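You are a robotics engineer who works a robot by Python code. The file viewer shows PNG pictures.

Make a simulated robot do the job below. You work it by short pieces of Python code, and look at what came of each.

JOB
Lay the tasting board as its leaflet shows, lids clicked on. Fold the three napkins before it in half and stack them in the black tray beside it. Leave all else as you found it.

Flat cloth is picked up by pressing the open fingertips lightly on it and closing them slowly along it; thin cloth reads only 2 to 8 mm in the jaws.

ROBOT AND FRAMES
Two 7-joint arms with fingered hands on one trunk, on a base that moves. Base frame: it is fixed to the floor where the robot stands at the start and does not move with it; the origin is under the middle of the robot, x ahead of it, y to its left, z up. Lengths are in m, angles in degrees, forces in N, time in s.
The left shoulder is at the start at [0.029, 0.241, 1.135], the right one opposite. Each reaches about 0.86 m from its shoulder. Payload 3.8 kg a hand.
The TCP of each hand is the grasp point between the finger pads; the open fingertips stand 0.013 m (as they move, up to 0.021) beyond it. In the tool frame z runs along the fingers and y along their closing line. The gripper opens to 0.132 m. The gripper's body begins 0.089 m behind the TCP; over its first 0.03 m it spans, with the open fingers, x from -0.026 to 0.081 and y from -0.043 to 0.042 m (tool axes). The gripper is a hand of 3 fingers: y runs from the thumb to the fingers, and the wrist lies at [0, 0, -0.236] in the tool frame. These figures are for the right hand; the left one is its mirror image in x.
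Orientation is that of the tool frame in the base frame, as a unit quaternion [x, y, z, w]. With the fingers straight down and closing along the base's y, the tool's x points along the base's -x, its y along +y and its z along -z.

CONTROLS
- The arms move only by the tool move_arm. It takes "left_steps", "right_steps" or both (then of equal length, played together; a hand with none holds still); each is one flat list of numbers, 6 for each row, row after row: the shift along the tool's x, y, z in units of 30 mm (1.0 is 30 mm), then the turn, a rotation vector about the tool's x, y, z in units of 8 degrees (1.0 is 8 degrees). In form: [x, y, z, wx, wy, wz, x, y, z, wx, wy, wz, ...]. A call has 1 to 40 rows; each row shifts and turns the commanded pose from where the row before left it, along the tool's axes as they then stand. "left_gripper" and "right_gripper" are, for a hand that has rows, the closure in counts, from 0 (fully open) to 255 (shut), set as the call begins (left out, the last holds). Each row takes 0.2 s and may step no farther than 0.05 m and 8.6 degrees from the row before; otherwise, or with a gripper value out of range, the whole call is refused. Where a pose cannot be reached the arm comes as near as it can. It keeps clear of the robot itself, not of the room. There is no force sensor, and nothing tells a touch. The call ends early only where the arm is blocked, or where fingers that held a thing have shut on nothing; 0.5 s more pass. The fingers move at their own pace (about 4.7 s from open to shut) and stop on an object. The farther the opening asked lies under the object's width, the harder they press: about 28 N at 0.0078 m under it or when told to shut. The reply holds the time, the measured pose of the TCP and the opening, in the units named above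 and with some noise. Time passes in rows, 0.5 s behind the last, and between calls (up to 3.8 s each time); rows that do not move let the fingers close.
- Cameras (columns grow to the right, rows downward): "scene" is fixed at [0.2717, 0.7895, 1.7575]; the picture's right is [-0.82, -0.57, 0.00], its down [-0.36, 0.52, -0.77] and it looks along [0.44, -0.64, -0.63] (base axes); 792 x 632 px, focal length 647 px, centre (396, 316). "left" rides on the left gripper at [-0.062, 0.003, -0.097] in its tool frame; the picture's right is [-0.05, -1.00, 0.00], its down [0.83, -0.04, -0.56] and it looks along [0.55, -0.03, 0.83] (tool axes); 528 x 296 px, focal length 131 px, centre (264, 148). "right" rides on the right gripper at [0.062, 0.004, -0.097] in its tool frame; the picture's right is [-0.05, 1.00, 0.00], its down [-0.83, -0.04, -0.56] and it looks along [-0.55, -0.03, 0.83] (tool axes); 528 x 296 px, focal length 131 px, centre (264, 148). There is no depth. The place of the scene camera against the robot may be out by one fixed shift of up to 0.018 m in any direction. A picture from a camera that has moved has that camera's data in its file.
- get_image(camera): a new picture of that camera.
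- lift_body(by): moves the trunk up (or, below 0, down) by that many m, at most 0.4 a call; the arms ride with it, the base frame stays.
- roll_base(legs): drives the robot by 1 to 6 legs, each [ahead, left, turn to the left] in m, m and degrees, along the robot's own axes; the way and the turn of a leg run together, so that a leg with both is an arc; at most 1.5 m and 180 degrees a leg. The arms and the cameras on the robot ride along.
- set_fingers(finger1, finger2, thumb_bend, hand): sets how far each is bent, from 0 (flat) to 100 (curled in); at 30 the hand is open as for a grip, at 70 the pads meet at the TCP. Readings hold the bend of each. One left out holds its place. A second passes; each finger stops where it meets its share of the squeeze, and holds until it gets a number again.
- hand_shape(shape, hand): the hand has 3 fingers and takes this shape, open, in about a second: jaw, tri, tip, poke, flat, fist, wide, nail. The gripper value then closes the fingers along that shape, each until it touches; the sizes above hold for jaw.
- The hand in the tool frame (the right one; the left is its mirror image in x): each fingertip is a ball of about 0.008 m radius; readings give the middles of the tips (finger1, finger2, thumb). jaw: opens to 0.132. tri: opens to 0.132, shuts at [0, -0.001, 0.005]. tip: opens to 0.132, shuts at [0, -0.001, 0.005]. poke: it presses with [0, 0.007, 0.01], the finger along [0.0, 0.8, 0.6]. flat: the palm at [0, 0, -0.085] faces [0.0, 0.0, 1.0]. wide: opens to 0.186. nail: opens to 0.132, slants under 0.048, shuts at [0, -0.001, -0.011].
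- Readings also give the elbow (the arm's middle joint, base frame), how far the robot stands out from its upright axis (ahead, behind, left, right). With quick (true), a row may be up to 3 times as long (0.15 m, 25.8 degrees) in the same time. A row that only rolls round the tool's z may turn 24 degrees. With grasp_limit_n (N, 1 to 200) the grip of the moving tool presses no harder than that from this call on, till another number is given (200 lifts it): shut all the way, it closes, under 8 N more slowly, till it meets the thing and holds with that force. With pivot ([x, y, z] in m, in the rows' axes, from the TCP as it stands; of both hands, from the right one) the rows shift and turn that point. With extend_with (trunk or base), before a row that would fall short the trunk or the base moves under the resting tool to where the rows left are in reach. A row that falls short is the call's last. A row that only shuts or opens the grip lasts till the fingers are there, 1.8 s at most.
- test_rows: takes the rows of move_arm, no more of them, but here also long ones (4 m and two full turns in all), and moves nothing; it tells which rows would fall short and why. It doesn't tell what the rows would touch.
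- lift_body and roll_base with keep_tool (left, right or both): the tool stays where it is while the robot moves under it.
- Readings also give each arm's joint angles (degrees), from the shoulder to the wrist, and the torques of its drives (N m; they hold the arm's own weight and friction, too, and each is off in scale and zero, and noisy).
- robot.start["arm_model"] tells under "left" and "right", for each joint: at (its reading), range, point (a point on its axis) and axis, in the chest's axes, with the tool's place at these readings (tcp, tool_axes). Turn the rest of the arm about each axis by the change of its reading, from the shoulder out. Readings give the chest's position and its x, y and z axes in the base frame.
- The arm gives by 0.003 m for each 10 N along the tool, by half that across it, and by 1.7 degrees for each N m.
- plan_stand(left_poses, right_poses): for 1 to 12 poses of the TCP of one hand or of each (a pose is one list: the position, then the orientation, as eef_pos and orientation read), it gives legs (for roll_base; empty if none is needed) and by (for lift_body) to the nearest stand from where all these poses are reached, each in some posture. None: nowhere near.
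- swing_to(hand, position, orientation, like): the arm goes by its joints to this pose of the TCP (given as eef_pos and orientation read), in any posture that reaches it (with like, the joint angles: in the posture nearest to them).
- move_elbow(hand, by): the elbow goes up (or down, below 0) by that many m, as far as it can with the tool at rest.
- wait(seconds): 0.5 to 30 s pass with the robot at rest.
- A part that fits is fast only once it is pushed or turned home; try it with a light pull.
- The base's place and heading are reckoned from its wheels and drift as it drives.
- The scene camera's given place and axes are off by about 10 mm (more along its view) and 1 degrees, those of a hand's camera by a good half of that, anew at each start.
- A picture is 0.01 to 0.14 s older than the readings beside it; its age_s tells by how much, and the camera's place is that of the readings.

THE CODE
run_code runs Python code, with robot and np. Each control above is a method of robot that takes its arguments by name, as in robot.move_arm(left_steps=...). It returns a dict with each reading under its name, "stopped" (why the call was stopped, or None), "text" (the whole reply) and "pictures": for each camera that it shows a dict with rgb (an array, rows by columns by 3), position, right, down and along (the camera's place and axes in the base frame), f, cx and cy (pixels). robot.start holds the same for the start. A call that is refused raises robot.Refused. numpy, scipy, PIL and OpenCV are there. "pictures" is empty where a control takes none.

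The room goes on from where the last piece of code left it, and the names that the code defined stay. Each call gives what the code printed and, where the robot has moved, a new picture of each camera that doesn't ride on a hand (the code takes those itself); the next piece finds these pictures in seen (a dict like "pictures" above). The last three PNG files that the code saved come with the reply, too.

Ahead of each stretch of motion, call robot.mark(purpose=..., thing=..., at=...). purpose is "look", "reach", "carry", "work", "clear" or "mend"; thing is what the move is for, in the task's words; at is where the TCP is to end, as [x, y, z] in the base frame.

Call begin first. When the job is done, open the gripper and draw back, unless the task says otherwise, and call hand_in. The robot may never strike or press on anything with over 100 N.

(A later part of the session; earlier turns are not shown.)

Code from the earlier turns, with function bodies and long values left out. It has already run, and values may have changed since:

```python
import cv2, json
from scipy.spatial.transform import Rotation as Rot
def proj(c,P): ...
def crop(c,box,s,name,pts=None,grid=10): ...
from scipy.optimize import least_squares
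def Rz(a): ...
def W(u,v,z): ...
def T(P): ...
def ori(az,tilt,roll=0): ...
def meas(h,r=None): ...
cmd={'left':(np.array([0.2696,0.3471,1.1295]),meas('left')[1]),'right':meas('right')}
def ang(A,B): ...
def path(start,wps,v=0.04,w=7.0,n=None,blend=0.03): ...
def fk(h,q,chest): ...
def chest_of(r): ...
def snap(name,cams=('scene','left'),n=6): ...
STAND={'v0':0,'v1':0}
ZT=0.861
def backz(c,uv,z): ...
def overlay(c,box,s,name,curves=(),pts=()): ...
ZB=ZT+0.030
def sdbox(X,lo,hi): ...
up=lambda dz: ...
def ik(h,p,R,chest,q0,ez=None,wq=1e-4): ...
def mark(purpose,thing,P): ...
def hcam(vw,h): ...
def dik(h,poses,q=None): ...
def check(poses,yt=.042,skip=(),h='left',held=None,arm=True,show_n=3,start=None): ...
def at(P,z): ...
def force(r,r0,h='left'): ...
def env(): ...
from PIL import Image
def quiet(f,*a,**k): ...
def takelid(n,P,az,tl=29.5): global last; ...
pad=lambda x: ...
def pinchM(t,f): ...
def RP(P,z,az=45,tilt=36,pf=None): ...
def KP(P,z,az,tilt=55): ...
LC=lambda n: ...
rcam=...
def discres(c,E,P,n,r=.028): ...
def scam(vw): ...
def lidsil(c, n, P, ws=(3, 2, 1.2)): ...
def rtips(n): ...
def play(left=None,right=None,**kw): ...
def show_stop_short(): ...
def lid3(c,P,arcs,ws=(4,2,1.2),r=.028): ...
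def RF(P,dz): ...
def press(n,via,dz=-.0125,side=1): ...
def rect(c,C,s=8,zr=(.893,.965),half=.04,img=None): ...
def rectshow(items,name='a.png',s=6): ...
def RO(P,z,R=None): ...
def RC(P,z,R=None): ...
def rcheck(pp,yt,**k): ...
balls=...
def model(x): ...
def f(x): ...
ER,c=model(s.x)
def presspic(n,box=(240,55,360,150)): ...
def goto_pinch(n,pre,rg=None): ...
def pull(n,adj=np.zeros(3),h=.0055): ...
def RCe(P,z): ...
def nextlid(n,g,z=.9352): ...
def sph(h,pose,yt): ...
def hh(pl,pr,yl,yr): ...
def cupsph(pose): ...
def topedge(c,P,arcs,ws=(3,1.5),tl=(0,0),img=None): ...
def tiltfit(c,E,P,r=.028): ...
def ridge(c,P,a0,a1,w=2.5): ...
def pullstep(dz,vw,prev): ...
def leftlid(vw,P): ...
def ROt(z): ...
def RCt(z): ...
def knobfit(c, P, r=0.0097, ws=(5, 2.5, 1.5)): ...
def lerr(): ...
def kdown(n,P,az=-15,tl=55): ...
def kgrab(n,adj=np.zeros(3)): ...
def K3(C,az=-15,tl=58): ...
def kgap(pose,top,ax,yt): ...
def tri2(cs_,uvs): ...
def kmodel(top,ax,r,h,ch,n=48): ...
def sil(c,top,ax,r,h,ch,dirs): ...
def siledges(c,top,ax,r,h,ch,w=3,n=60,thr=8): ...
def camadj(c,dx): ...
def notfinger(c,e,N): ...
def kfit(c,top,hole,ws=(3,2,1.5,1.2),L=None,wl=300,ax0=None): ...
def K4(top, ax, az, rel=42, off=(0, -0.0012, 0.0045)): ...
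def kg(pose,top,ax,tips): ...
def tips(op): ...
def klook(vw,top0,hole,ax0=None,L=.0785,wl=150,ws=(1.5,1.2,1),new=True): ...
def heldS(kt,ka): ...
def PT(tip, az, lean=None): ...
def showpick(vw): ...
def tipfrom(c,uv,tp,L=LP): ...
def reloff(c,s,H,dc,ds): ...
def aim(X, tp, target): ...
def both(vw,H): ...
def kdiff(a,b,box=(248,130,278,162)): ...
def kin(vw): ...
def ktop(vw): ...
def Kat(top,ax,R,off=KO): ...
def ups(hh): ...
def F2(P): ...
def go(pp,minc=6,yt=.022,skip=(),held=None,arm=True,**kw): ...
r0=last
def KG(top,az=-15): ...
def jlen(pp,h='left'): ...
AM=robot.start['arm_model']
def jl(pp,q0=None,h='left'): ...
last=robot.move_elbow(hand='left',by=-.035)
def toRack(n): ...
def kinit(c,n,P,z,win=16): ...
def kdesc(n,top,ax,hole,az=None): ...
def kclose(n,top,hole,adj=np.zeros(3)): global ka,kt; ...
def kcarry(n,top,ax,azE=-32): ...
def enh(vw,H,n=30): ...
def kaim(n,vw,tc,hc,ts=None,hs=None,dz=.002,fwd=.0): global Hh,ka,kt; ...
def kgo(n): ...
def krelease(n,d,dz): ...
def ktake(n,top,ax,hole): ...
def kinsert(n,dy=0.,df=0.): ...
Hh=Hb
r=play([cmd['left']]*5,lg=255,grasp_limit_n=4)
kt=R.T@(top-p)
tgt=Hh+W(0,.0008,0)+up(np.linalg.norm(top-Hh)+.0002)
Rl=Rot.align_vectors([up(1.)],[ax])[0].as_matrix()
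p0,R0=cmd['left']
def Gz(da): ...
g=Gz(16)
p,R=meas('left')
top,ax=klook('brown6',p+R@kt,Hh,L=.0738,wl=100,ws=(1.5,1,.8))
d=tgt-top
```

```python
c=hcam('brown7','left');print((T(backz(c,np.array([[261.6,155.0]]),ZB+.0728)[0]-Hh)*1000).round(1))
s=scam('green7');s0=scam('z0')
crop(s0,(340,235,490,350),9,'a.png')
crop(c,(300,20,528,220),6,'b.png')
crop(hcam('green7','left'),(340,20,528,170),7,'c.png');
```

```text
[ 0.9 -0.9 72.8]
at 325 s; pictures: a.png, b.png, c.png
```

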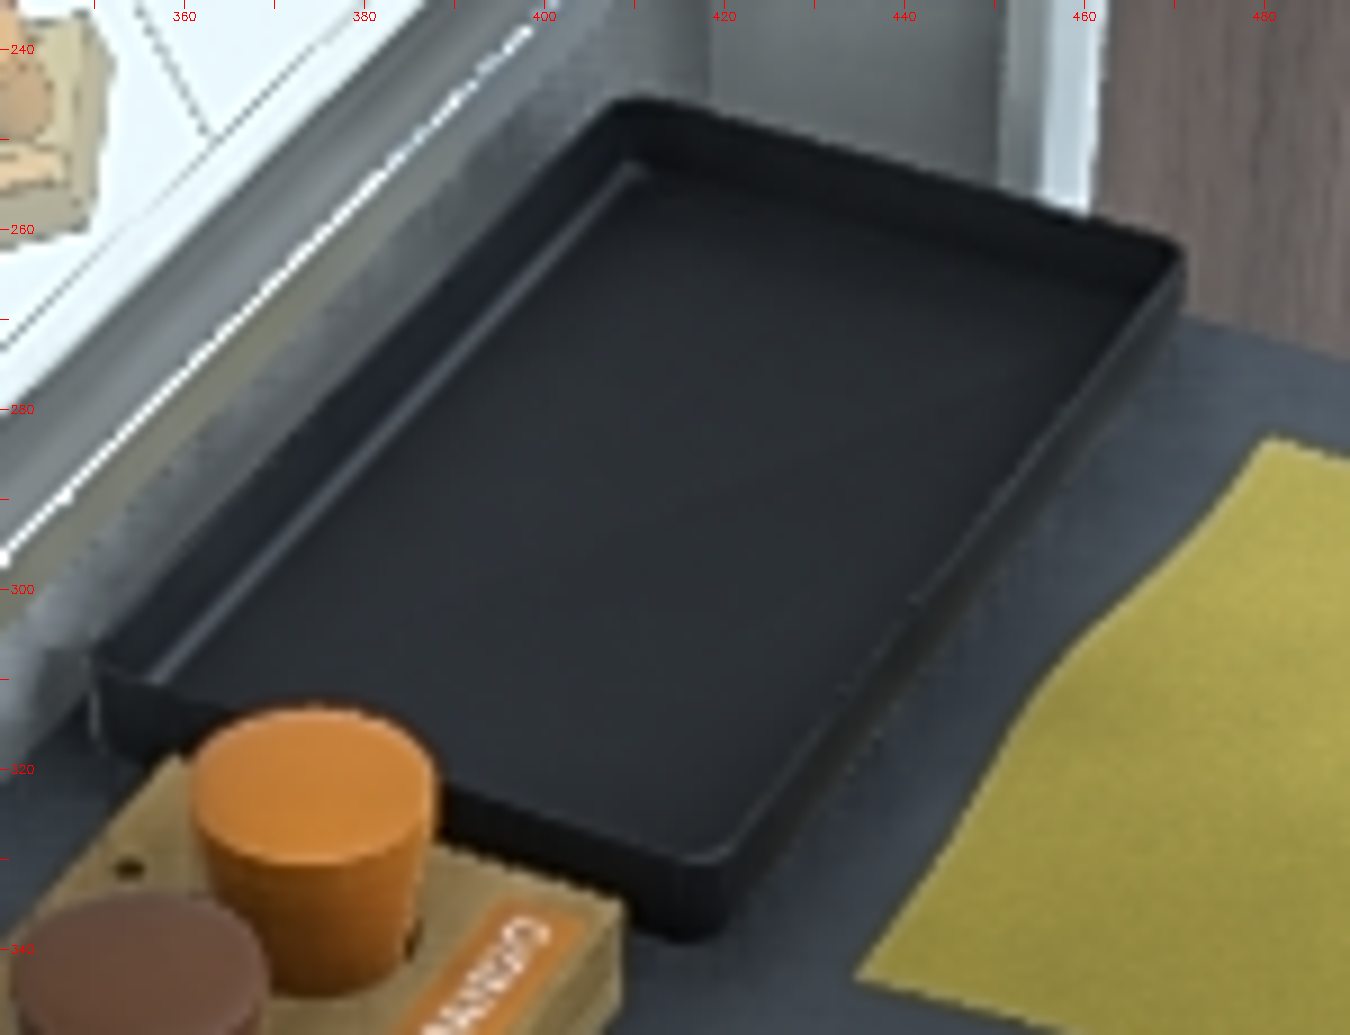

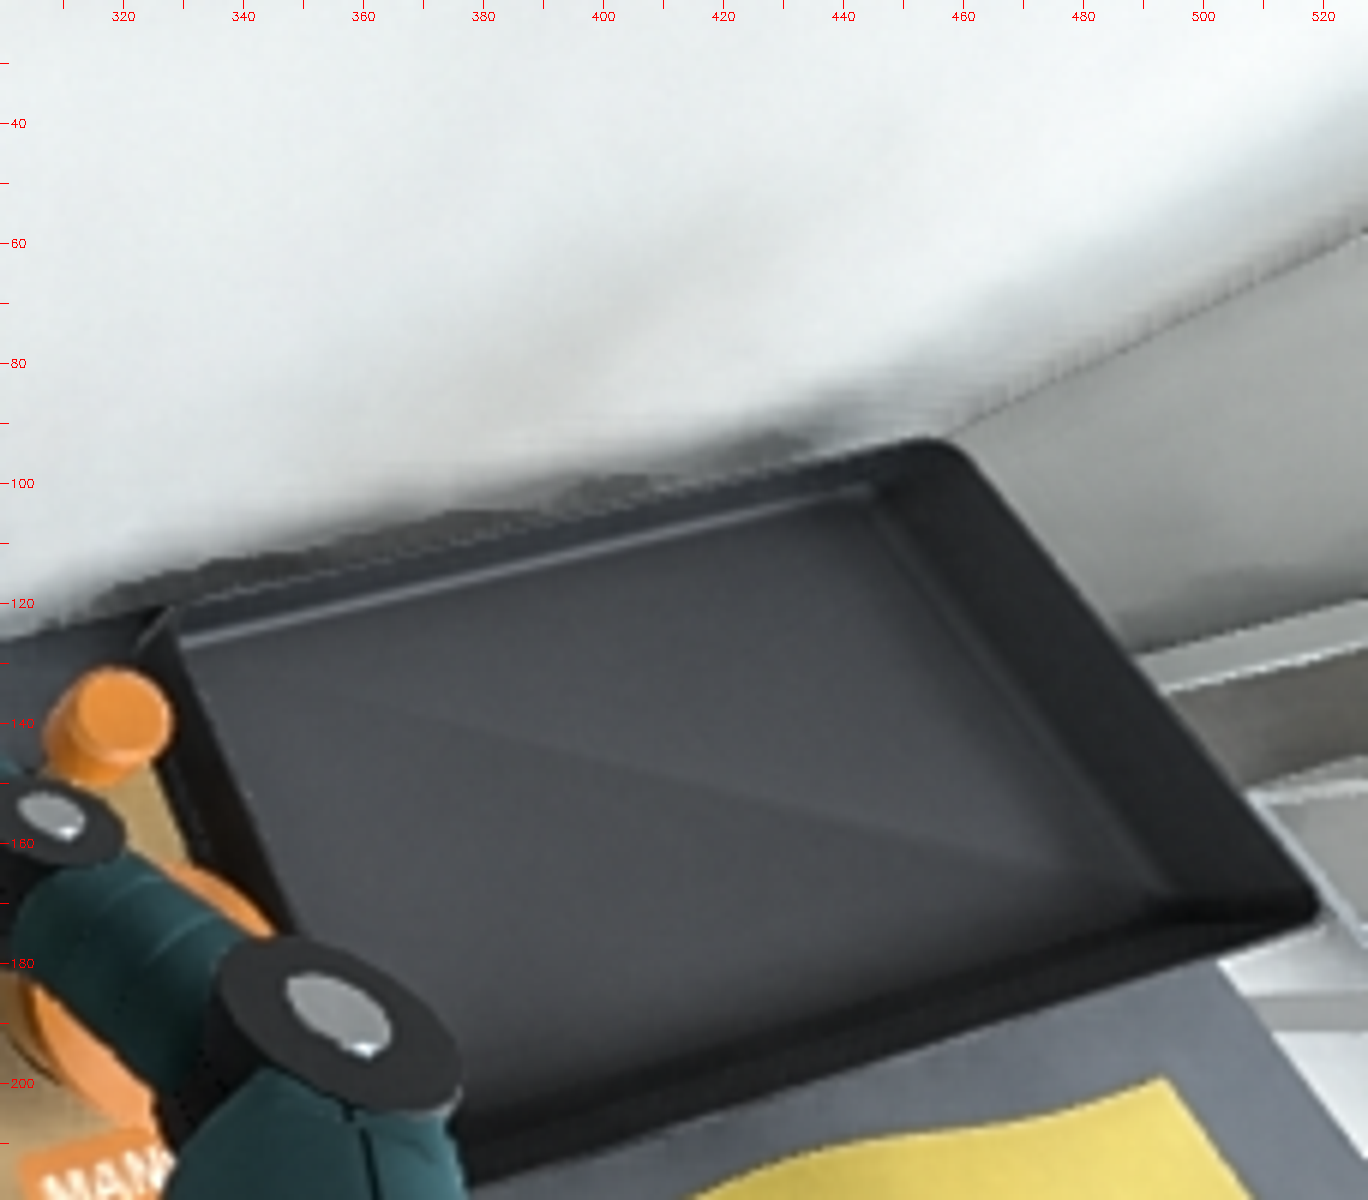

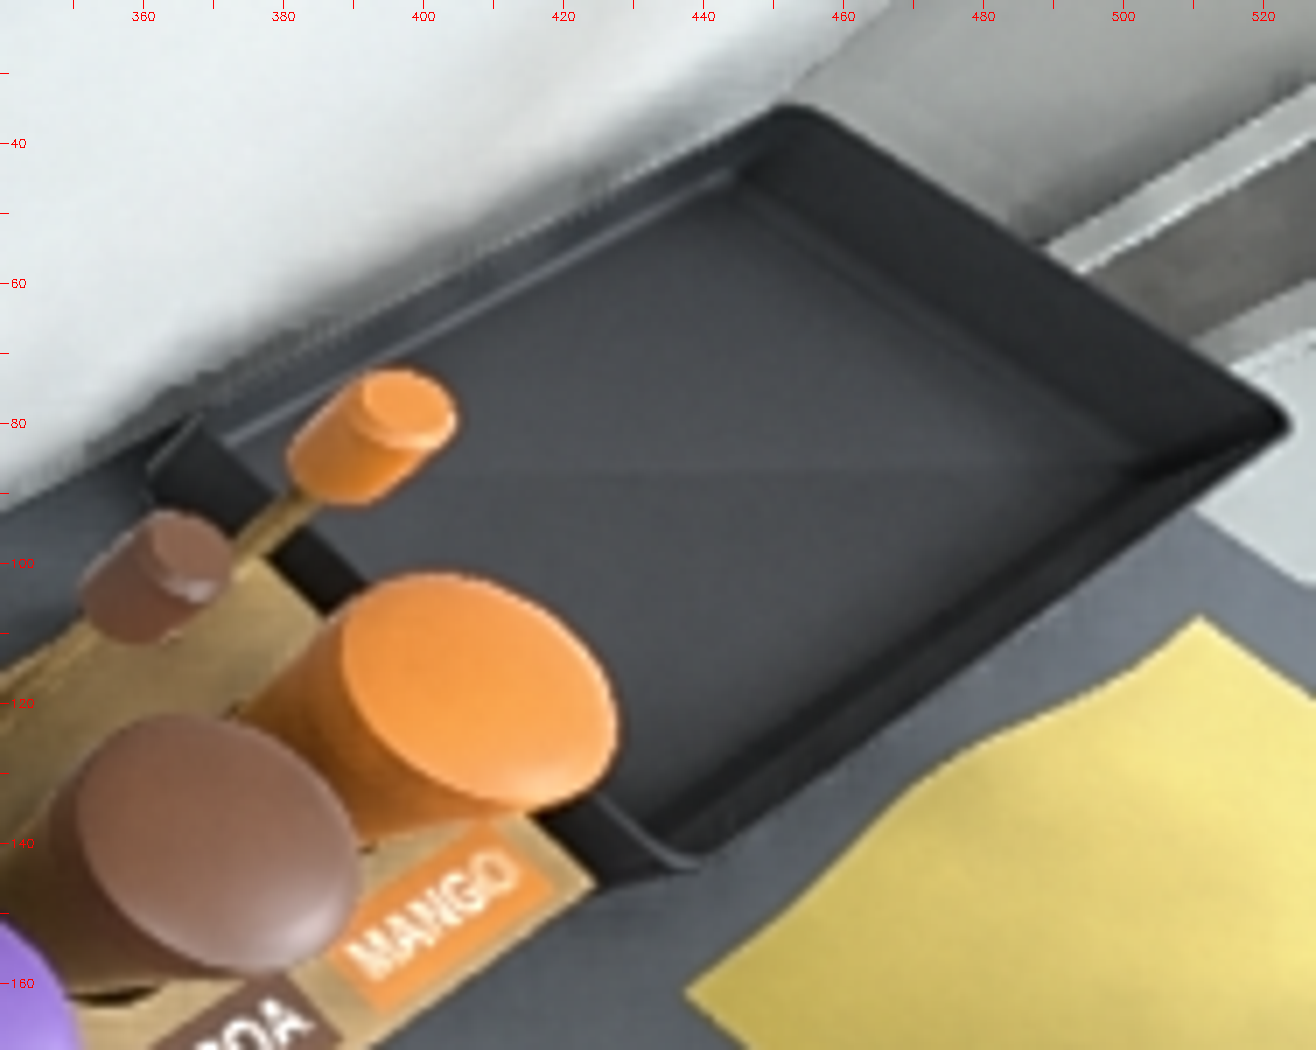

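```python
def px(pts,x0,y0,s): return np.array(pts)/s+[x0-.5,y0-.5]
OB=[(s0,'u1',px([(100,645),(600,112)],340,235,9)),(s0,'v0',px([(680,100),(1160,238)],340,235,9)),(s0,'u0',px([(742,838),(1172,287)],340,235,9)),(s0,'v1',px([(440,787),(680,860)],340,235,9))]
c1=hcam('brown7','left');c2=hcam('green7','left')
OB+=[(c1,'u1',px([(200,600),(900,443)],300,20,6)),(c1,'v0',px([(975,460),(1310,890)],300,20,6)),(c1,'u0',px([(480,1183),(1300,922)],300,20,6)),(c1,'v1',px([(180,640),(295,920)],300,20,6))]
OB+=[(c2,'u1',px([(220,408),(770,112)],340,20,7)),(c2,'v0',px([(830,115),(1275,405)],340,20,7)),(c2,'u0',px([(710,860),(1280,435)],340,20,7)),(c2,'v1',px([(230,455),(360,575),(600,795)],340,20,7))]
def tres(x):
    u0,u1,v0,v1,z,yaw=x;o=[];ctr=np.array([.89,-.32])
    for cc,k,uv in OB:
        X=T(backz(cc,uv,z))[:,:2]-ctr;X=X@np.array([[np.cos(yaw),-np.sin(yaw)],[np.sin(yaw),np.cos(yaw)]])+ctr
        o+=list(X[:,0 if k[0]=='u' else 1]-dict(u0=u0,u1=u1,v0=v0,v1=v1)[k])
    return np.array(o)*1000
s_=least_squares(tres,[.8,.975,-.47,-.175,.89,0],x_scale=.01);print(s_.x.round(4),np.degrees(s_.x[5]),s_.fun.round(1))
for cc,uv in((s0,px([(150,680),(635,170)],340,235,9)),(c1,px([(185,640),(870,490),(1165,895)],300,20,6)),(c2,px([(228,440),(735,172),(1150,465)],340,20,7))): print(T(backz(cc,uv,ZT+.004)).round(3))
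print(T(backz(s0,px([(685,940)],340,235,9),ZT)))
```

```text
[ 0.7921  0.9621 -0.4828 -0.1868  0.8957 -0.0015] -0.08810808323043978 [-1.1  1.1 -0.4  2.2 -2.1 -2.3  2.6  0.6  0.5  0.9 -0.4  3.6  2.3  2.6 -2.5 -0.6 -1.9  0.5 -3.6 -1.5 -0.5  0.1  0.7  0.2 -1. ]
[[ 0.963 -0.219  0.868]
 [ 0.96  -0.485  0.868]]
[[ 0.961 -0.211  0.868]
 [ 0.958 -0.491  0.868]
 [ 0.802 -0.487  0.868]]
[[ 0.96  -0.231  0.868]
 [ 0.958 -0.503  0.868]
 [ 0.796 -0.498  0.868]]
[[ 0.8019 -0.1951  0.8636]]
at 325 s; pictures: none, as the robot has not moved
```

```python
print(np.array(AM['right']['range']).T)
VV=W(0,1,0)
def NO(az,lean,tilt=0): return Rot.from_rotvec(-VV*np.radians(lean)).as_matrix()@ori(az,tilt)
print(T(NO(-90,30).T))
rng=np.random.default_rng(0);ch=chest_of(last)
def sols(h,p,R,q0,ezs=(1.0,1.06,1.12,1.18,1.24,1.3)):
    o=[]
    for ez in ezs:
        q,e,J=ik(h,p,R,ch,np.array(q0,float),ez=ez)
        if e<1 and abs(J[3,2]-ez)<.01:o.append((ez,q.round().astype(int).tolist(),T(J[3])[:2].round(2).tolist()))
    return o
for nm,u,v,z,ln in[('yellow',.633,-.22,.88,0),('yellow up',.68,-.23,1.01,20),('far',.945,-.232,1.0,55),('near',.83,-.232,.905,20),('fwd',.93,-.232,.90,35),('pink',.633,.09,.88,0),('cream',.633,.40,.88,0)]:
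    print(nm)
    for o in sols('left',W(u,v,z),NO(-90,ln),[80,50,-40,110,-110,80,-90]):print('   L',o)
    for o in sols('right',W(u,v-.206,z),NO(-90,ln),[43,100,-17,120,108,-80,50]):print('   R',o)
```

```text
[[ -66.  -23. -147.    2. -164. -115. -172.]
 [ 170.  147.  147.  144.  164.  115.  172.]]
[[ 0.     1.     0.   ]
 [ 0.866 -0.     0.5  ]
 [ 0.5    0.    -0.866]]
yellow
   L (1.06, [98, 10, -65, 100, -103, 102, -73], [0.69, 0.07])
   L (1.12, [108, 14, -75, 101, -93, 90, -71], [0.7, 0.07])
   L (1.18, [119, 16, -85, 101, -84, 77, -71], [0.7, 0.06])
   L (1.24, [131, 16, -97, 101, -74, 64, -74], [0.68, 0.05])
   L (1.3, [145, 13, -110, 101, -58, 49, -82], [0.64, 0.02])
   R (1.0, [25, 69, 7, 137, 82, -113, 52], [0.44, -0.63])
   R (1.06, [23, 80, 3, 137, 86, -101, 53], [0.43, -0.64])
   R (1.12, [23, 91, -3, 137, 90, -89, 54], [0.43, -0.65])
   R (1.18, [31, 102, -16, 138, 93, -77, 54], [0.44, -0.64])
yellow up
   L (1.18, [118, 13, -63, 101, -101, 107, -70], [0.69, 0.05])
   L (1.24, [129, 18, -73, 101, -92, 94, -69], [0.68, 0.06])
   L (1.3, [140, 20, -85, 101, -82, 81, -69], [0.66, 0.06])
   R (1.18, [168, 123, -131, 141, 90, -86, 50], [0.39, -0.64])
   R (1.24, [105, 120, -71, 142, 98, -73, 49], [0.37, -0.63])
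   R (1.3, [61, 129, -34, 140, 106, -59, 45], [0.36, -0.6])
far
   L (1.12, [108, 13, -70, 76, -149, 88, -95], [0.7, 0.06])
   L (1.18, [120, 15, -85, 76, -135, 80, -85], [0.7, 0.06])
   L (1.24, [132, 14, -103, 76, -121, 69, -76], [0.68, 0.04])
   L (1.3, [148, 7, -126, 76, -102, 51, -68], [0.63, -0.01])
   R (1.0, [47, 62, -5, 113, 41, -74, 36], [0.53, -0.59])
   R (1.06, [51, 75, -18, 113, 45, -65, 47], [0.52, -0.61])
   R (1.12, [61, 85, -35, 114, 47, -56, 57], [0.52, -0.62])
   R (1.18, [85, 93, -67, 115, 46, -47, 67], [0.52, -0.62])
   R (1.24, [124, 92, -114, 115, 41, -38, 81], [0.52, -0.6])
   R (1.3, [147, 85, -145, 114, 33, -31, 98], [0.53, -0.57])
near
   L (1.0, [87, -3, -37, 76, -155, 112, -116], [0.65, 0.02])
   L (1.06, [98, 7, -56, 76, -131, 102, -102], [0.69, 0.05])
   L (1.12, [109, 13, -71, 76, -114, 90, -94], [0.7, 0.06])
   L (1.18, [120, 15, -87, 77, -99, 78, -91], [0.7, 0.06])
   L (1.24, [133, 14, -105, 76, -82, 63, -90], [0.67, 0.03])
   R (1.0, [46, 63, -6, 114, 61, -101, 36], [0.53, -0.59])
   R (1.06, [50, 75, -19, 114, 69, -89, 42], [0.52, -0.61])
   R (1.12, [60, 86, -37, 114, 76, -77, 45], [0.51, -0.62])
   R (1.18, [85, 93, -69, 115, 80, -65, 48], [0.52, -0.62])
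   R (1.24, [124, 92, -116, 115, 84, -53, 50], [0.52, -0.6])
fwd
   L (1.06, [98, 6, -58, 63, -145, 88, -109], [0.68, 0.04])
   L (1.12, [110, 11, -78, 64, -126, 78, -99], [0.69, 0.05])
   L (1.18, [122, 11, -99, 64, -107, 65, -92], [0.69, 0.03])
   L (1.24, [135, 6, -122, 63, -84, 50, -90], [0.66, -0.0])
   R (1.0, [51, 61, -15, 103, 50, -81, 33], [0.55, -0.58])
   R (1.06, [58, 73, -31, 103, 57, -70, 41], [0.54, -0.6])
   R (1.12, [72, 81, -54, 104, 63, -59, 48], [0.55, -0.61])
   R (1.18, [96, 86, -86, 105, 66, -48, 55], [0.56, -0.6])
   R (1.24, [120, 83, -117, 104, 68, -38, 61], [0.57, -0.58])
pink
   L (1.0, [62, 57, -34, 142, -98, 113, -93], [0.59, 0.36])
   L (1.06, [70, 64, -44, 142, -95, 103, -91], [0.6, 0.38])
   R (1.0, [81, 31, -53, 128, 77, -113, 105], [0.68, -0.39])
   R (1.06, [90, 37, -63, 128, 82, -102, 107], [0.69, -0.4])
   R (1.12, [101, 41, -74, 128, 86, -90, 108], [0.7, -0.41])
   R (1.18, [112, 43, -85, 128, 91, -78, 109], [0.7, -0.4])
   R (1.24, [125, 43, -98, 128, 95, -65, 108], [0.69, -0.38])
   R (1.3, [138, 40, -112, 128, 101, -51, 105], [0.67, -0.35])
cream
   L (1.18, [137, 127, -130, 121, -89, 78, -162], [0.35, 0.46])
   L (1.24, [89, 122, -91, 122, -80, 64, -163], [0.37, 0.45])
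   L (1.3, [34, 128, -46, 120, -66, 50, -168], [0.4, 0.42])
   R (1.06, [103, -21, -52, 56, 59, -104, 89], [0.6, -0.1])
   R (1.12, [116, -14, -71, 57, 85, -90, 94], [0.62, -0.1])
   R (1.18, [130, -12, -90, 57, 110, -76, 92], [0.61, -0.1])
   R (1.24, [149, -15, -114, 56, 148, -61, 79], [0.57, -0.07])
at 325 s; pictures: none, as the robot has not moved
```

```python
NC={'cream':dict(FL=(.7593,.4174),FR=(.7556,.168),NL=(.5069,.4244),NR=(.5037,.1753)),'pink':dict(FL=(.7597,.1083),FR=(.7558,-.1408),NL=(.5078,.115),NR=(.5033,-.134)),'yellow':dict(FL=(.7604,-.2002),FR=(.7564,-.4496),NL=(.5078,-.1929),NR=(.5035,-.4449))}
def NP(u,v,z,lean=0,az=-90): return (W(u,v,z),NO(az,lean))
def seq(h,azr=-90):
    az=-90 if h=='left' else azr;dv=0 if h=='left' else -.206;o=[]
    for n,v in(('yellow',-.219),('pink',.089),('cream',.398)):
        vt=-.232+dv;v=v+dv
        o.append((n+' reach',[NP(.66,v,.95,0,az),NP(.632,v,.92,0,az),NP(.632,v,.88,0,az)]))
        o.append((n+' carry',[NP(.645,v,1.0,0,az),NP(.69,v+(vt-v)*.15,1.02,5,az),NP(.72,vt+(v-vt)*.1,1.02,17,az),NP(.84,vt,1.02,50,az),NP(.945,vt,1.005,58,az)]))
        o.append((n+' lay',[NP(.83,vt,.905,28,az),NP(.76,vt,.95,20,az)]))
    return o
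def sim(h,du,q0,start,azr=-90,verbose=True):
    off=W(du,0,0);q=np.array(q0,float);st=(start[0]+off,start[1]);lo,hi=np.array(AM[h]['range']).T
    for nm,wp in seq(h,azr):
        pp=path(st,[(p+off,R) for p,R in wp],v=.045,w=8);qs=dik(h,pp,q);Q=np.array([q]+[a for a,J in qs]);E=np.array([T(J[3]-off) for a,J in qs]);m=np.minimum(Q-lo,hi-Q).min(0)
        print('  ',nm,len(pp),'mx',int(np.abs(np.diff(Q,axis=0)).max()),'lim',int(m.min()),'j',m.argmin()+1,Q[-1].round().astype(int).tolist(),'ez',E[:,2].min().round(2),E[:,2].max().round(2),'eu',E[:,0].max().round(2))
        q=Q[-1];st=pp[-1]
for du in(0,.06):
    print('back',du)
    st=NP(.72,-.15,.98,20);qL=ik('left',st[0]+W(du,0,0),st[1],ch,np.array([108,14,-75,101,-93,90,-71.]),ez=1.16)[0];sim('left',du,qL,st)
    st=NP(.64,-.425,.956);qR=ik('right',st[0]+W(du,0,0),st[1],ch,np.array([43,110,-17,135,108,-80,50.]),ez=1.2)[0];print(' R');sim('right',du,qR,st)
```

```text
back 0
   yellow reach 6 mx 6 lim 11 j 6 [102, 13, -69, 101, -98, 97, -72] ez 1.09 1.16 eu 0.71
   yellow carry 14 mx 7 lim 9 j 6 [119, 15, -85, 78, -139, 82, -84] ez 1.1 1.2 eu 0.7
   yellow lay 8 mx 4 lim 18 j 6 [114, 15, -71, 91, -108, 96, -82] ez 1.14 1.17 eu 0.7
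   pink reach 11 mx 8 lim 1 j 4 [81, 71, -59, 143, -93, 92, -90] ez 1.11 1.15 eu 0.71
   pink carry 18 mx 7 lim 1 j 4 [121, 15, -88, 78, -137, 80, -82] ez 1.12 1.21 eu 0.7
   pink lay 8 mx 4 lim 21 j 6 [116, 16, -73, 91, -105, 94, -81] ez 1.15 1.18 eu 0.7
   cream reach 18 mx 10 lim 6 j 7 [74, 123, -77, 122, -77, 61, -163] ez 1.16 1.26 eu 0.71
   cream carry 24 mx 10 lim 5 j 7 [121, 15, -87, 78, -137, 80, -82] ez 1.18 1.27 eu 0.7
   cream lay 8 mx 4 lim 21 j 6 [116, 16, -73, 91, -105, 94, -81] ez 1.15 1.18 eu 0.7
 R
   yellow reach 4 mx 5 lim 3 j 4 [101, 108, -93, 140, 91, -70, 54] ez 1.22 1.23 eu 0.44
   yellow carry 14 mx 11 lim 3 j 4 [101, 94, -88, 117, 38, -42, 78] ez 1.21 1.24 eu 0.51
   yellow lay 8 mx 7 lim 14 j 4 [110, 106, -91, 130, 85, -65, 51] ez 1.21 1.23 eu 0.51
   pink reach 11 mx 8 lim 8 j 4 [117, 44, -90, 129, 92, -73, 109] ez 1.2 1.24 eu 0.69
   pink carry 18 mx 11 lim 8 j 4 [102, 95, -88, 117, 38, -42, 78] ez 1.21 1.27 eu 0.69
   pink lay 8 mx 7 lim 14 j 4 [111, 106, -92, 130, 85, -65, 51] ez 1.21 1.23 eu 0.51
   cream reach 18 mx 14 lim 8 j 4 [126, -12, -84, 58, 102, -80, 94] ez 1.16 1.24 eu 0.7
   cream carry 24 mx 11 lim 7 j 4 [97, 94, -83, 117, 39, -43, 76] ez 1.17 1.27 eu 0.68
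   cream lay 8 mx 7 lim 14 j 4 [106, 106, -86, 130, 86, -65, 51] ez 1.2 1.23 eu 0.51
back 0.06
   yellow reach 6 mx 6 lim 14 j 6 [103, 14, -69, 91, -98, 96, -83] ez 1.09 1.16 eu 0.65
   yellow carry 14 mx 7 lim 10 j 6 [117, 12, -84, 61, -140, 72, -93] ez 1.1 1.19 eu 0.64
   yellow lay 8 mx 4 lim 22 j 6 [114, 15, -70, 79, -109, 93, -93] ez 1.13 1.16 eu 0.64
   pink reach 11 mx 7 lim 13 j 4 [84, 69, -60, 131, -93, 91, -100] ez 1.11 1.15 eu 0.65
   pink carry 18 mx 7 lim 12 j 6 [118, 12, -85, 61, -138, 72, -92] ez 1.12 1.2 eu 0.65
   pink lay 8 mx 4 lim 23 j 6 [115, 15, -72, 79, -107, 92, -93] ez 1.14 1.16 eu 0.64
   cream reach 18 mx 8 lim 8 j 7 [71, 113, -69, 112, -77, 67, -162] ez 1.15 1.23 eu 0.65
   cream carry 24 mx 8 lim 8 j 7 [118, 12, -85, 61, -139, 72, -92] ez 1.16 1.24 eu 0.65
   cream lay 8 mx 4 lim 23 j 6 [114, 15, -72, 79, -108, 92, -93] ez 1.14 1.16 eu 0.64
 R
   yellow reach 4 mx 4 lim 15 j 4 [72, 98, -58, 128, 93, -78, 50] ez 1.18 1.19 eu 0.43
   yellow carry 14 mx 9 lim 15 j 4 [76, 82, -53, 102, 45, -48, 57] ez 1.13 1.21 eu 0.49
   yellow lay 8 mx 6 lim 27 j 4 [80, 94, -55, 117, 85, -73, 46] ez 1.14 1.18 eu 0.49
   pink reach 11 mx 7 lim 15 j 6 [95, 41, -67, 118, 84, -95, 96] ez 1.09 1.18 eu 0.64
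   pink carry 18 mx 9 lim 10 j 6 [74, 81, -49, 102, 45, -49, 56] ez 1.11 1.19 eu 0.64
   pink lay 8 mx 6 lim 27 j 4 [77, 94, -51, 117, 84, -74, 46] ez 1.13 1.18 eu 0.49
   cream reach 18 mx 18 lim 6 j 2 [115, -16, -67, 42, 81, -91, 81] ez 1.12 1.17 eu 0.65
   cream carry 24 mx 13 lim 6 j 2 [69, 78, -41, 102, 45, -52, 52] ez 1.1 1.18 eu 0.65
   cream lay 8 mx 5 lim 27 j 4 [70, 92, -42, 116, 83, -77, 46] ez 1.11 1.16 eu 0.49
at 325 s; pictures: none, as the robot has not moved
```

```python
def both_seq(names):
    L=[(W(.84,-.07,1.0),ori(-35,50)),(W(.74,-.14,.99),NO(-75,22,10))];Rr=[(W(.64,-.425,.96),ori(0,0)),(W(.64,-.425,.96),ori(-80,0))]
    for (nm,wl),(_,wr) in zip(seq('left'),seq('right')):
        if nm.split()[0] in names:L+=wl;Rr+=wr
    return L,Rr
for names in(['yellow','pink'],['cream']):
    L,Rr=both_seq(names)
    try: play(L,Rr,test=True)
    except Exception as e:print(e)
```

```text
22 rows: every row is in reach
left fingertips at the last pose, as now bent (base frame): [[0.805, -0.157, 0.953], [0.803, -0.133, 0.952], [0.759, -0.149, 0.937]]
right fingertips at the last pose, as now bent (base frame): [[0.842, -0.334, 0.959], [0.845, -0.358, 0.959], [0.768, -0.354, 0.931]]
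12 rows: every row is in reach
left fingertips at the last pose, as now bent (base frame): [[0.805, -0.156, 0.953], [0.803, -0.133, 0.952], [0.759, -0.149, 0.937]]
right fingertips at the last pose, as now bent (base frame): [[0.842, -0.334, 0.959], [0.845, -0.358, 0.959], [0.768, -0.354, 0.931]]
at 325 s; pictures: scene
```

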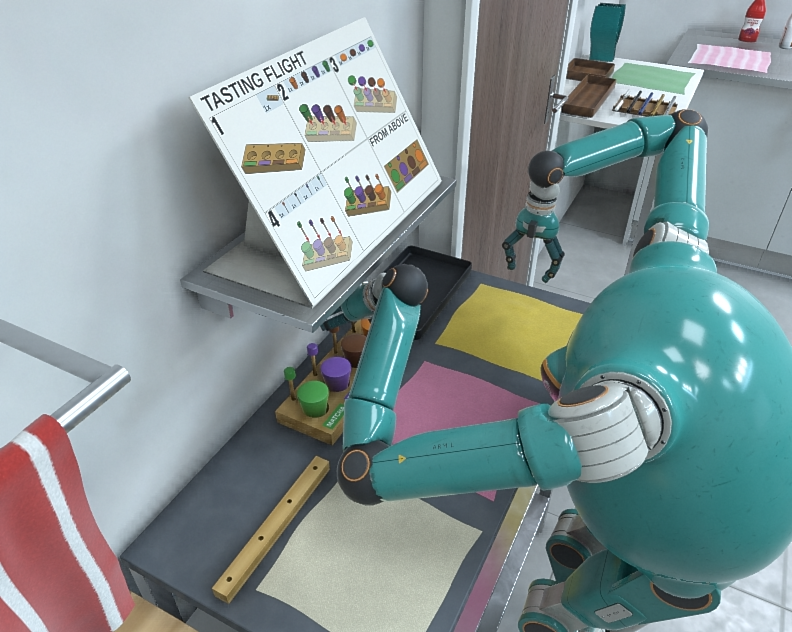

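```python
_env3=env
def env():
    E=_env3();E['trayN']=('b',(.792,-.483,ZT),(.796,-.187,.896));E['trayF']=('b',(.958,-.483,ZT),(.962,-.187,.896));E['trayL']=('b',(.792,-.191,ZT),(.962,-.187,.896));E['trayR']=('b',(.792,-.483,ZT),(.962,-.479,.896));return E
def pin(n,inset=.022):
    C={k:np.array(v) for k,v in NC[n].items()};a=(C['FL']+C['NL'])/2;b=(C['FR']+C['NR'])/2;d=(a-b)/np.linalg.norm(a-b);return a-inset*d,b+inset*d
a,b=pin('yellow');print(a,b)
gl=NP(*a,.915);gr=NP(*b,.915);gr=(gr[0]-at(ER,0),gr[1])
q1=ik('left',*meas('left'),ch,np.array(last['left_joint angles']),ez=1.14)[0]
pl=path(cmd['left'],[(W(.83,-.075,1.0),ori(-30,50)),(W(.72,-.16,.975),NO(-72,20,12)),gl],v=.04,w=7.5,blend=.05)
n=max(len(pl),12)
pr=[((1-f)*cmd['right'][0]+f*gr[0],ori(90-180*f,0)) for f in (1-np.cos(np.pi*np.arange(1,n+1)/n))/2*.5+np.arange(1,n+1)/n*.5]
print(len(pl),jl(pl,q1),jl(pr,h='right'))
ql=dik('left',pl,q1)
def armclear(qs,h='left'):
    X=[];r=[]
    for q,J in qs:
        t=np.linspace(0,1,12)[:,None];X.append(T(J[5]*(1-t)+J[3]*t));r+=list(np.linspace(.041,.052,12))
    X=np.vstack(X);return round((sdbox(X,*env()['shelf'][1:])-np.array(r)).min()*1000)
print('forearm-shelf',armclear([(q1,fk('left',q1,ch)[2])]+ql))
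check(pl,yt=(.031,)*3,arm=False,show_n=4);rcheck(pr,(.04,)*3,show_n=3)
print([hh(x,y,(.031,)*3,(.04,)*3)[0] for x,y in zip(pl+[pl[-1]]*(n-len(pl)),pr)])
```

```text
[ 0.6337 -0.2185] [ 0.6303 -0.4253]
15 {'n': 15, 'sum': 240, 'mx': 5, 'lim': 14, 'q': [116, 17, -77, 101, -85, 86, -71], 'ez': (1.141, 1.202), 'el': [0.7, 0.07, 1.17]} {'n': 15, 'sum': 207, 'mx': 15, 'lim': 6, 'q': [37, 109, -18, 137, 101, -76, 51], 'ez': (1.218, 1.24), 'el': [0.43, -0.63, 1.22]}
forearm-shelf -2
  clear 15 rows [(17, 'knobbrown', 1), (23, 'stickbrown', 1), (24, 'shelf', 1), (30, 'knobpurple', 1)]
  pred q [ 31. 112. -12. 138. 103. -74.  51.] elbow [ 0.426 -0.63   1.232]
  clear 15 rows [(108, 'trayN', 14), (116, 'trayR', 15), (171, 'shelf', 1)]
[332, 309, 289, 275, 261, 237, 217, 205, 190, 168, 132, 96, 64, 41, 33]
at 325 s; pictures: none, as the robot has not moved
```

```python
for ez in(1.0,1.04,1.07,1.1):
    q1=ik('left',*meas('left'),ch,np.array(last['left_joint angles']),ez=ez)[0];ql=dik('left',pl,q1)
    print(ez,jl(pl,q1),[armclear([x]) for x in ql],max(q[5] for q,J in ql).round())
```

```text
1.0 {'n': 15, 'sum': 217, 'mx': 5, 'lim': 2, 'q': [95, 7, -56, 101, -105, 112, -74], 'ez': (0.993, 1.06), 'el': [0.68, 0.06, 1.05]} [26, 40, 53, 59, 61, 64, 68, 71, 73, 74, 76, 79, 83, 88, 91] 112.0
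1.04 {'n': 15, 'sum': 225, 'mx': 5, 'lim': 10, 'q': [102, 11, -62, 101, -98, 104, -72], 'ez': (1.036, 1.1), 'el': [0.69, 0.07, 1.08]} [26, 40, 53, 59, 61, 64, 65, 64, 61, 58, 59, 63, 69, 76, 80] 104.0
1.07 {'n': 15, 'sum': 230, 'mx': 5, 'lim': 14, 'q': [106, 13, -66, 101, -94, 99, -71], 'ez': (1.069, 1.131), 'el': [0.7, 0.07, 1.11]} [26, 40, 53, 59, 61, 62, 58, 50, 42, 37, 37, 42, 49, 56, 61] 99.0
1.1 {'n': 15, 'sum': 234, 'mx': 5, 'lim': 14, 'q': [110, 15, -71, 101, -91, 93, -71], 'ez': (1.1, 1.161), 'el': [0.7, 0.07, 1.13]} [26, 40, 53, 59, 58, 50, 39, 27, 18, 13, 13, 18, 25, 33, 38] 93.0
at 325 s; pictures: none, as the robot has not moved
```

```python
mark('reach','yellow napkin',gl[0]-up(.036))
last=robot.move_elbow(hand='left',by=.06);print(last['stopped'],T(last['left_elbow']))
def go2(pl,pr,yl=.031,yr=.031,minc=8,skip=(),**kw):
    n=max(len(pl),len(pr));pl=pl+[pl[-1]]*(n-len(pl));pr=pr+[pr[-1]]*(n-len(pr))
    a=check(pl,yt=(yl,)*3,skip=skip,show_n=3);b=rcheck(pr,(yr,)*3,skip=skip,show_n=3);h_=min(hh(x,y,(yl,)*3,(yr,)*3)[0] for x,y in zip(pl,pr))
    print('  hand-hand',h_,'\n  L',jl(pl),'\n  R',jl(pr,h='right'))
    if kw.pop('dry',False): return
    assert min(a,b)>=minc and h_>15,'too close'
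    return play(pl,pr,**kw)
r=go2(pl,pr,yr=.035,lg=168,rg=168,grasp_limit_n=8)
snap('y0',('scene','left','right'),n=8);STAND['y0']=1
def nshow(vw,n=None,extra=()):
    A=[]
    for h in('left','right'):
        c=hcam(vw,h) if h=='left' else rcam(vw)
        A.append(overlay(c,(0,0,528,296),2.5,'a.png',list(extra)+balls(c,h),[W(*v,.8646) for v in NC[n].values()] if n else ()))
    Image.fromarray(np.vstack(A)).save('a.png')
nshow('y0','yellow')
```

```text
None [0.6726 0.2778 1.06  ]
  pred q [104.  13. -65. 101. -96. 101. -72.] elbow [0.698 0.069 1.099]
  clear 15 rows [(17, 'knobbrown', 1), (23, 'stickbrown', 1), (24, 'shelf', 1)]
  pred q [ 31. 112. -12. 138. 103. -74.  51.] elbow [ 0.426 -0.63   1.232]
  clear 15 rows [(112, 'trayN', 14), (120, 'trayR', 15), (171, 'shelf', 1)]
  hand-hand 33 
  L {'n': 15, 'sum': 229, 'mx': 5, 'lim': 14, 'q': [104, 13, -65, 101, -96, 101, -72], 'ez': (1.058, 1.12), 'el': [0.7, 0.07, 1.1]} 
  R {'n': 15, 'sum': 207, 'mx': 15, 'lim': 6, 'q': [37, 109, -18, 137, 101, -76, 51], 'ez': (1.218, 1.24), 'el': [0.43, -0.63, 1.22]}
Traceback (most recent call last):
  File "code235", line 10, in <module>
    r=go2(pl,pr,yr=.035,lg=168,rg=168,grasp_limit_n=8)
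  File "code235", line 9, in go2
    return play(pl,pr,**kw)
  File "code112", line 3, in play
    r=_play0(left,right,**kw)
  File "code5", line 58, in play
    r=robot.move_arm(**a,**kw); last=r
Refused: row 2 steps farther than a row can; nothing moved
at 326 s; pictures: scene
```

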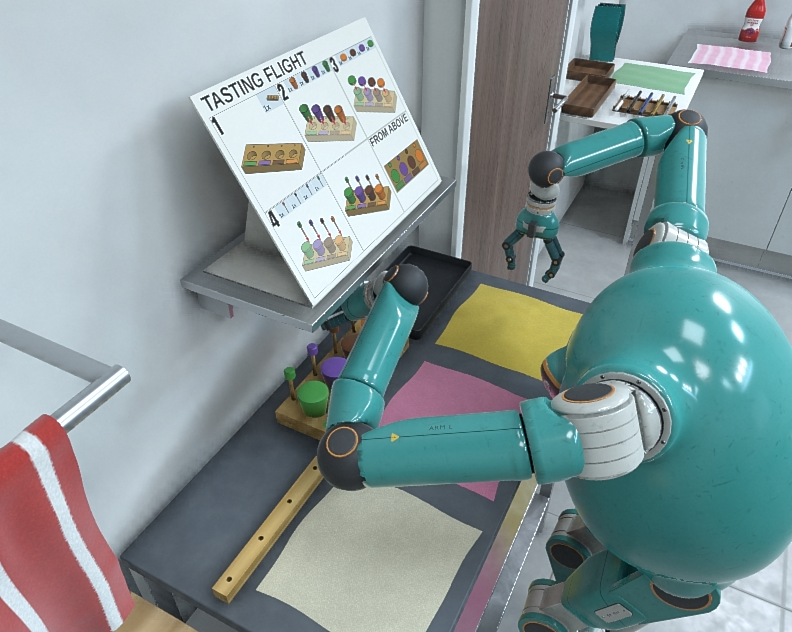

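```python
p0,R0=cmd['right'];an=np.cumsum([10,18,22,22,22,22,22,20,14,8]);print(an[-1])
pr=[(p0,R0@Rz(a_)) for a_ in an];print(ang(pr[-1][1],gr[1]),T(pr[4][1][:,0]))
assert ang(pr[-1][1],gr[1])<3
pr+=path(pr[-1],[gr],n=5)
r=go2(pl,pr,yr=.035,lg=168,rg=168,grasp_limit_n=8)
snap('y0',('scene','left','right'),n=8);STAND['y0']=1
def nshow(vw,n=None,extra=()):
    A=[]
    for h in('left','right'):
        c=hcam(vw,h) if h=='left' else rcam(vw)
        A.append(overlay(c,(0,0,528,296),2.5,'a.png',list(extra)+balls(c,h),[W(*v,.8646) for v in NC[n].values()] if n else ()))
    Image.fromarray(np.vstack(A)).save('a.png')
nshow('y0','yellow')
```

```text
180
4.89488364684728e-15 [-0.9976  0.0698  0.    ]
  pred q [104.  13. -65. 101. -96. 101. -72.] elbow [0.698 0.069 1.099]
  clear 15 rows [(17, 'knobbrown', 1), (23, 'stickbrown', 1), (24, 'shelf', 1)]
  pred q [ 17. 124.  -4. 137. 109. -61.  47.] elbow [ 0.429 -0.598  1.293]
  clear 15 rows [(113, 'trayN', 15), (120, 'trayR', 15), (171, 'shelf', 1)]
  hand-hand 33 
  L {'n': 15, 'sum': 229, 'mx': 5, 'lim': 14, 'q': [104, 13, -65, 101, -96, 101, -72], 'ez': (1.058, 1.12), 'el': [0.7, 0.07, 1.1]} 
  R {'n': 15, 'sum': 223, 'mx': 21, 'lim': 6, 'q': [33, 108, -13, 137, 101, -76, 51], 'ez': (1.216, 1.246), 'el': [0.43, -0.63, 1.22]}
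t 329.6 stopped: None
left uvz [ 0.6332 -0.2179  0.914 ] err mm [-0.5  0.6 -1. ] deg 0.29 open 0.0432 bend [56.0, 56.0, 57.0] 
   q [106.8, 13.8, -67.4, 101.1, -93.7, 97.6, -71.2] elbow [0.7   0.071 1.113]
right uvz [ 0.6356 -0.4234  0.9148] err mm [ 0.8  2.9 -0.2] deg 0.36 open 0.0457 bend [56.0, 56.0, 56.0] 
   q [35.7, 108.0, -15.9, 137.3, 100.9, -76.5, 51.6] elbow [ 0.432 -0.635  1.213]
at 330 s; pictures: scene, a.png
```

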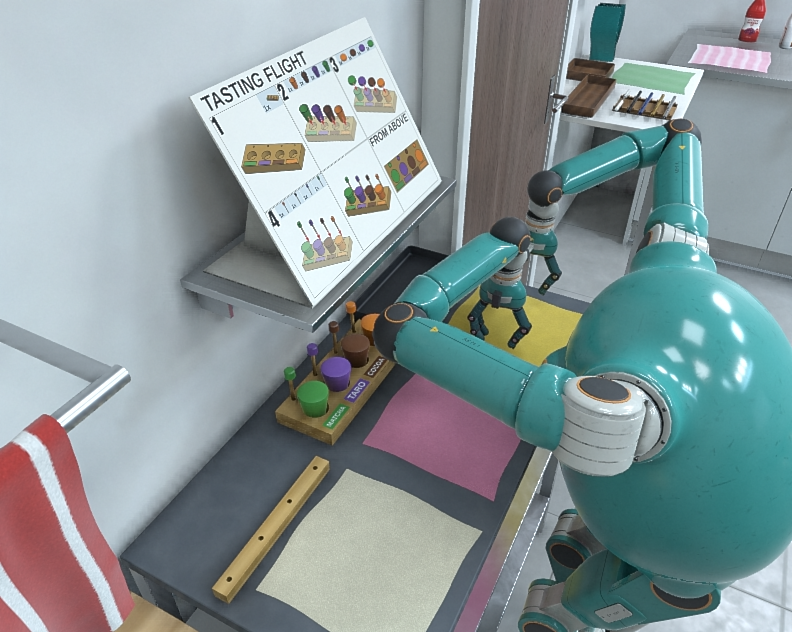

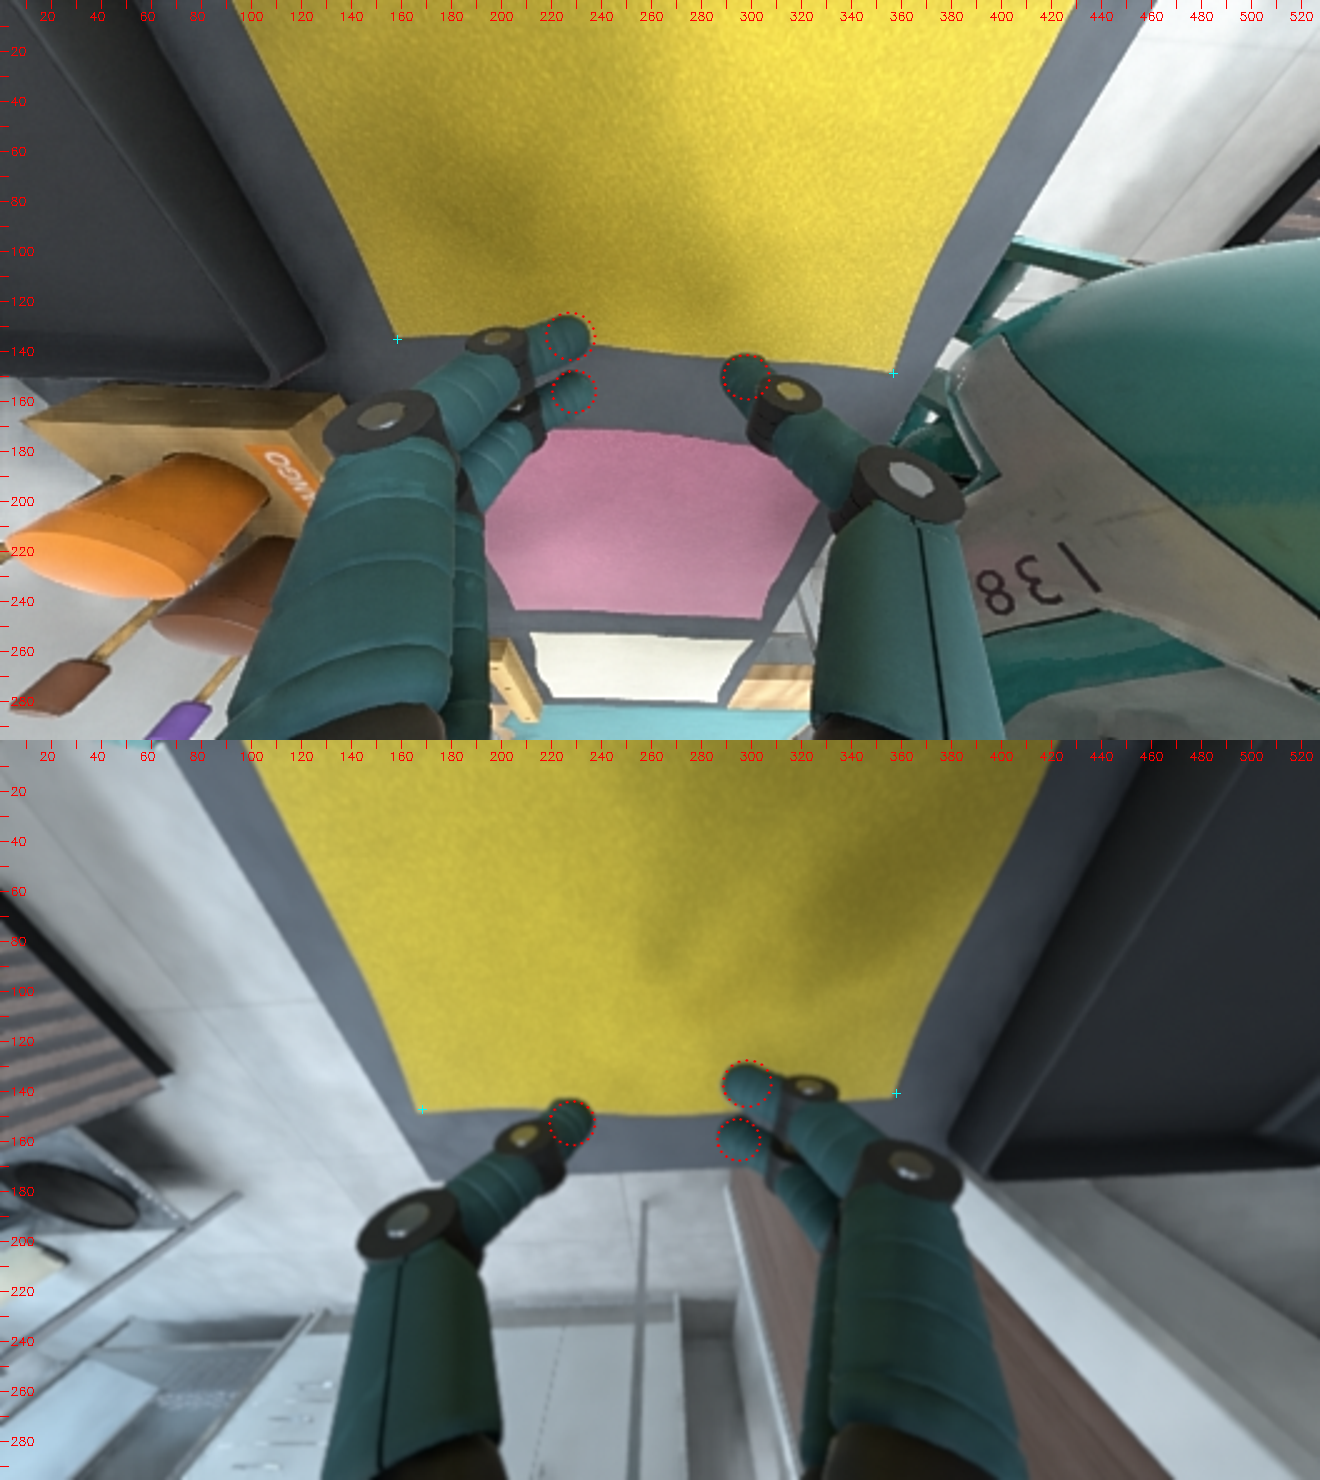

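```python
def cornerfit(c,uv,col,win=7):
    # subpixel corner of a coloured sheet: two lines fitted to its outline near uv
    k=8;x0,y0=int(uv[0])-12,int(uv[1])-12;im=cv2.resize(c['rgb'][y0:y0+25,x0:x0+25].astype(np.float32),None,fx=k,fy=k,interpolation=cv2.INTER_CUBIC)
    f={'yellow':im[...,0]+im[...,1]-2*im[...,2],'pink':im[...,0]-im[...,1],'cream':im[...,0]+im[...,1]}[col]
    m=(f>(np.percentile(f,3)+np.percentile(f,95))/2).astype(np.uint8);cs_,_=cv2.findContours(m,cv2.RETR_LIST,cv2.CHAIN_APPROX_NONE);P=np.vstack([x[:,0] for x in cs_]).astype(float)
    P=P[(P.min(1)>2)&(P.max(1)<25*k-3)];P=(P+.5)/k-.5+[x0,y0];X=np.array(uv,float)
    for _ in range(4):
        d=P-X;r=np.linalg.norm(d,axis=1);Q=P[(r>2.5)&(r<win+3)];an=np.arctan2(*(Q-X).T[::-1]);mean=np.angle(np.exp(1j*an).sum());sd=np.angle(np.exp(1j*(an-mean)))>0;A=[];b=[]
        for S in(Q[sd],Q[~sd]):
            nn=np.linalg.svd(S-S.mean(0))[2][1];A.append(nn);b.append(nn@S.mean(0))
        X=np.linalg.solve(A,b)
    return X
def nmeas(vw,n):
    o={}
    for h,ks in(('left',('FL','NL')),('right',('FR','NR'))):
        c=hcam(vw,h);cc=c if h=='left' else rcam(vw);uv=np.array([cornerfit(c,proj(cc,W(*NC[n][k],.8646)),n) for k in ks]);Lw=np.linalg.norm(np.subtract(*[NC[n][k] for k in ks]))
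        X=backz(c,uv,.8646);f=Lw/np.linalg.norm(X[0]-X[1]);X2=c['position']+(X-c['position'])*f
        print(h,uv.round(1).tolist(),'corners(told)',T(X2).round(4).tolist(),'mid',T(X2.mean(0)).round(4));o[h]=X2
    return o
M_=nmeas('y0','yellow');print(NC['yellow'])
```

```text
left [[158.4, 134.5], [356.3, 148.4]] corners(told) [[0.7608, -0.2011, 0.864], [0.5082, -0.1933, 0.864]] mid [ 0.6345 -0.1972  0.864 ]
right [[356.4, 142.7], [166.7, 148.3]] corners(told) [[0.7587, -0.4526, 0.8616], [0.5059, -0.4469, 0.8616]] mid [ 0.6323 -0.4497  0.8616]
{'FL': (0.7604, -0.2002), 'FR': (0.7564, -0.4496), 'NL': (0.5078, -0.1929), 'NR': (0.5035, -0.4449)}
at 330 s; pictures: none, as the robot has not moved
```

```python
def npose(M_,inset=.022):
    a=M_['left'].mean(0);b=M_['right'].mean(0);return {'left':a-inset*VV,'right':b+inset*VV}
PN=npose(M_)
err=lambda h:meas(h)[0]-cmd[h][0]
eh={h:at(err(h),0) for h in PN}
def NZ(h,dz): return (PN[h]-eh[h]*.6+up(dz),NO(-90,0))
def rep():
    for h in PN: print('  ',h,'z over cloth',((meas(h)[0][2]-PN[h][2])*1000).round(1),'err',(T(err(h))*1000).round(1),'F',force(last,r0,h),last[h+'_fingertips'])
import io,contextlib
r=go2(path(cmd['left'],[NZ('left',.020)],n=4),path(cmd['right'],[NZ('right',.020)],n=4));r0=last;rep()
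for dz in(.0165,.0135):
    quiet(play,[NZ('left',dz)],[NZ('right',dz)]);print(dz);rep()
```

```text
pred q [104.  13. -70. 100. -97.  95. -72.] elbow [0.698 0.072 1.096]
  clear 4 rows [(61, 'shelf', 1), (101, 'trayN', 4), (102, 'trayL', 4)]
  pred q [ 32. 108. -19. 139.  96. -73.  53.] elbow [ 0.431 -0.637  1.208]
  clear 4 rows [(108, 'trayN', 4), (115, 'trayR', 4), (180, 'shelf', 1)]
  hand-hand 33 
  L {'n': 4, 'sum': 12, 'mx': 1, 'lim': 17, 'q': [104, 13, -70, 100, -97, 95, -72], 'ez': (1.096, 1.111), 'el': [0.7, 0.07, 1.1]} 
  R {'n': 4, 'sum': 20, 'mx': 2, 'lim': 6, 'q': [32, 106, -19, 138, 94, -74, 52], 'ez': (1.197, 1.215), 'el': [0.43, -0.64, 1.2]}
t 330.7 stopped: None
left uvz [ 0.6345 -0.2185  0.8836] err mm [-0.3  1.  -0.4] deg 0.26 open 0.0432 bend [56.0, 56.0, 57.0] 
   q [104.2, 13.4, -70.4, 100.9, -96.9, 95.2, -71.7] elbow [0.699 0.073 1.097]
right uvz [ 0.6326 -0.4264  0.8809] err mm [ 0.8  3.1 -0.7] deg 0.47 open 0.0457 bend [56.0, 56.0, 56.0] 
   q [32.8, 104.7, -19.1, 137.9, 94.0, -74.6, 53.0] elbow [ 0.435 -0.64   1.193]
   left z over cloth 19.6 err [-0.3  1.  -0.4] F [0. 0. 0.] [[-0.0117, 0.0295, 0.0061], [0.0118, 0.0305, 0.006], [0.0004, -0.0327, 0.0038]]
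   right z over cloth 19.3 err [ 0.8  3.1 -0.7] F [0. 0. 0.] [[0.0122, 0.0311, 0.0053], [-0.0125, 0.0302, 0.005], [-0.0002, -0.0315, 0.004]]
0.0165
   left z over cloth 15.8 err [-0.6  0.8 -0.7] F [-0.3 -1.2 -1.6] [[-0.0117, 0.0295, 0.0061], [0.0118, 0.0305, 0.006], [0.0004, -0.0327, 0.0038]]
   right z over cloth 16.2 err [ 1.1  2.7 -0.3] F [ 1.6  0.8 -3.5] [[0.0122, 0.0311, 0.0053], [-0.0125, 0.0302, 0.005], [-0.0002, -0.0315, 0.004]]
0.0135
   left z over cloth 12.7 err [ 0.5  1.4 -0.8] F [-0.3  0.6  0.2] [[-0.0117, 0.0295, 0.0061], [0.0118, 0.0305, 0.006], [0.0004, -0.0327, 0.0038]]
   right z over cloth 13.9 err [1.3 2.8 0.4] F [ 1.2  0.5 -1.5] [[0.0122, 0.0311, 0.0053], [-0.0125, 0.0302, 0.005], [-0.0002, -0.0315, 0.004]]
at 332 s; pictures: scene
```

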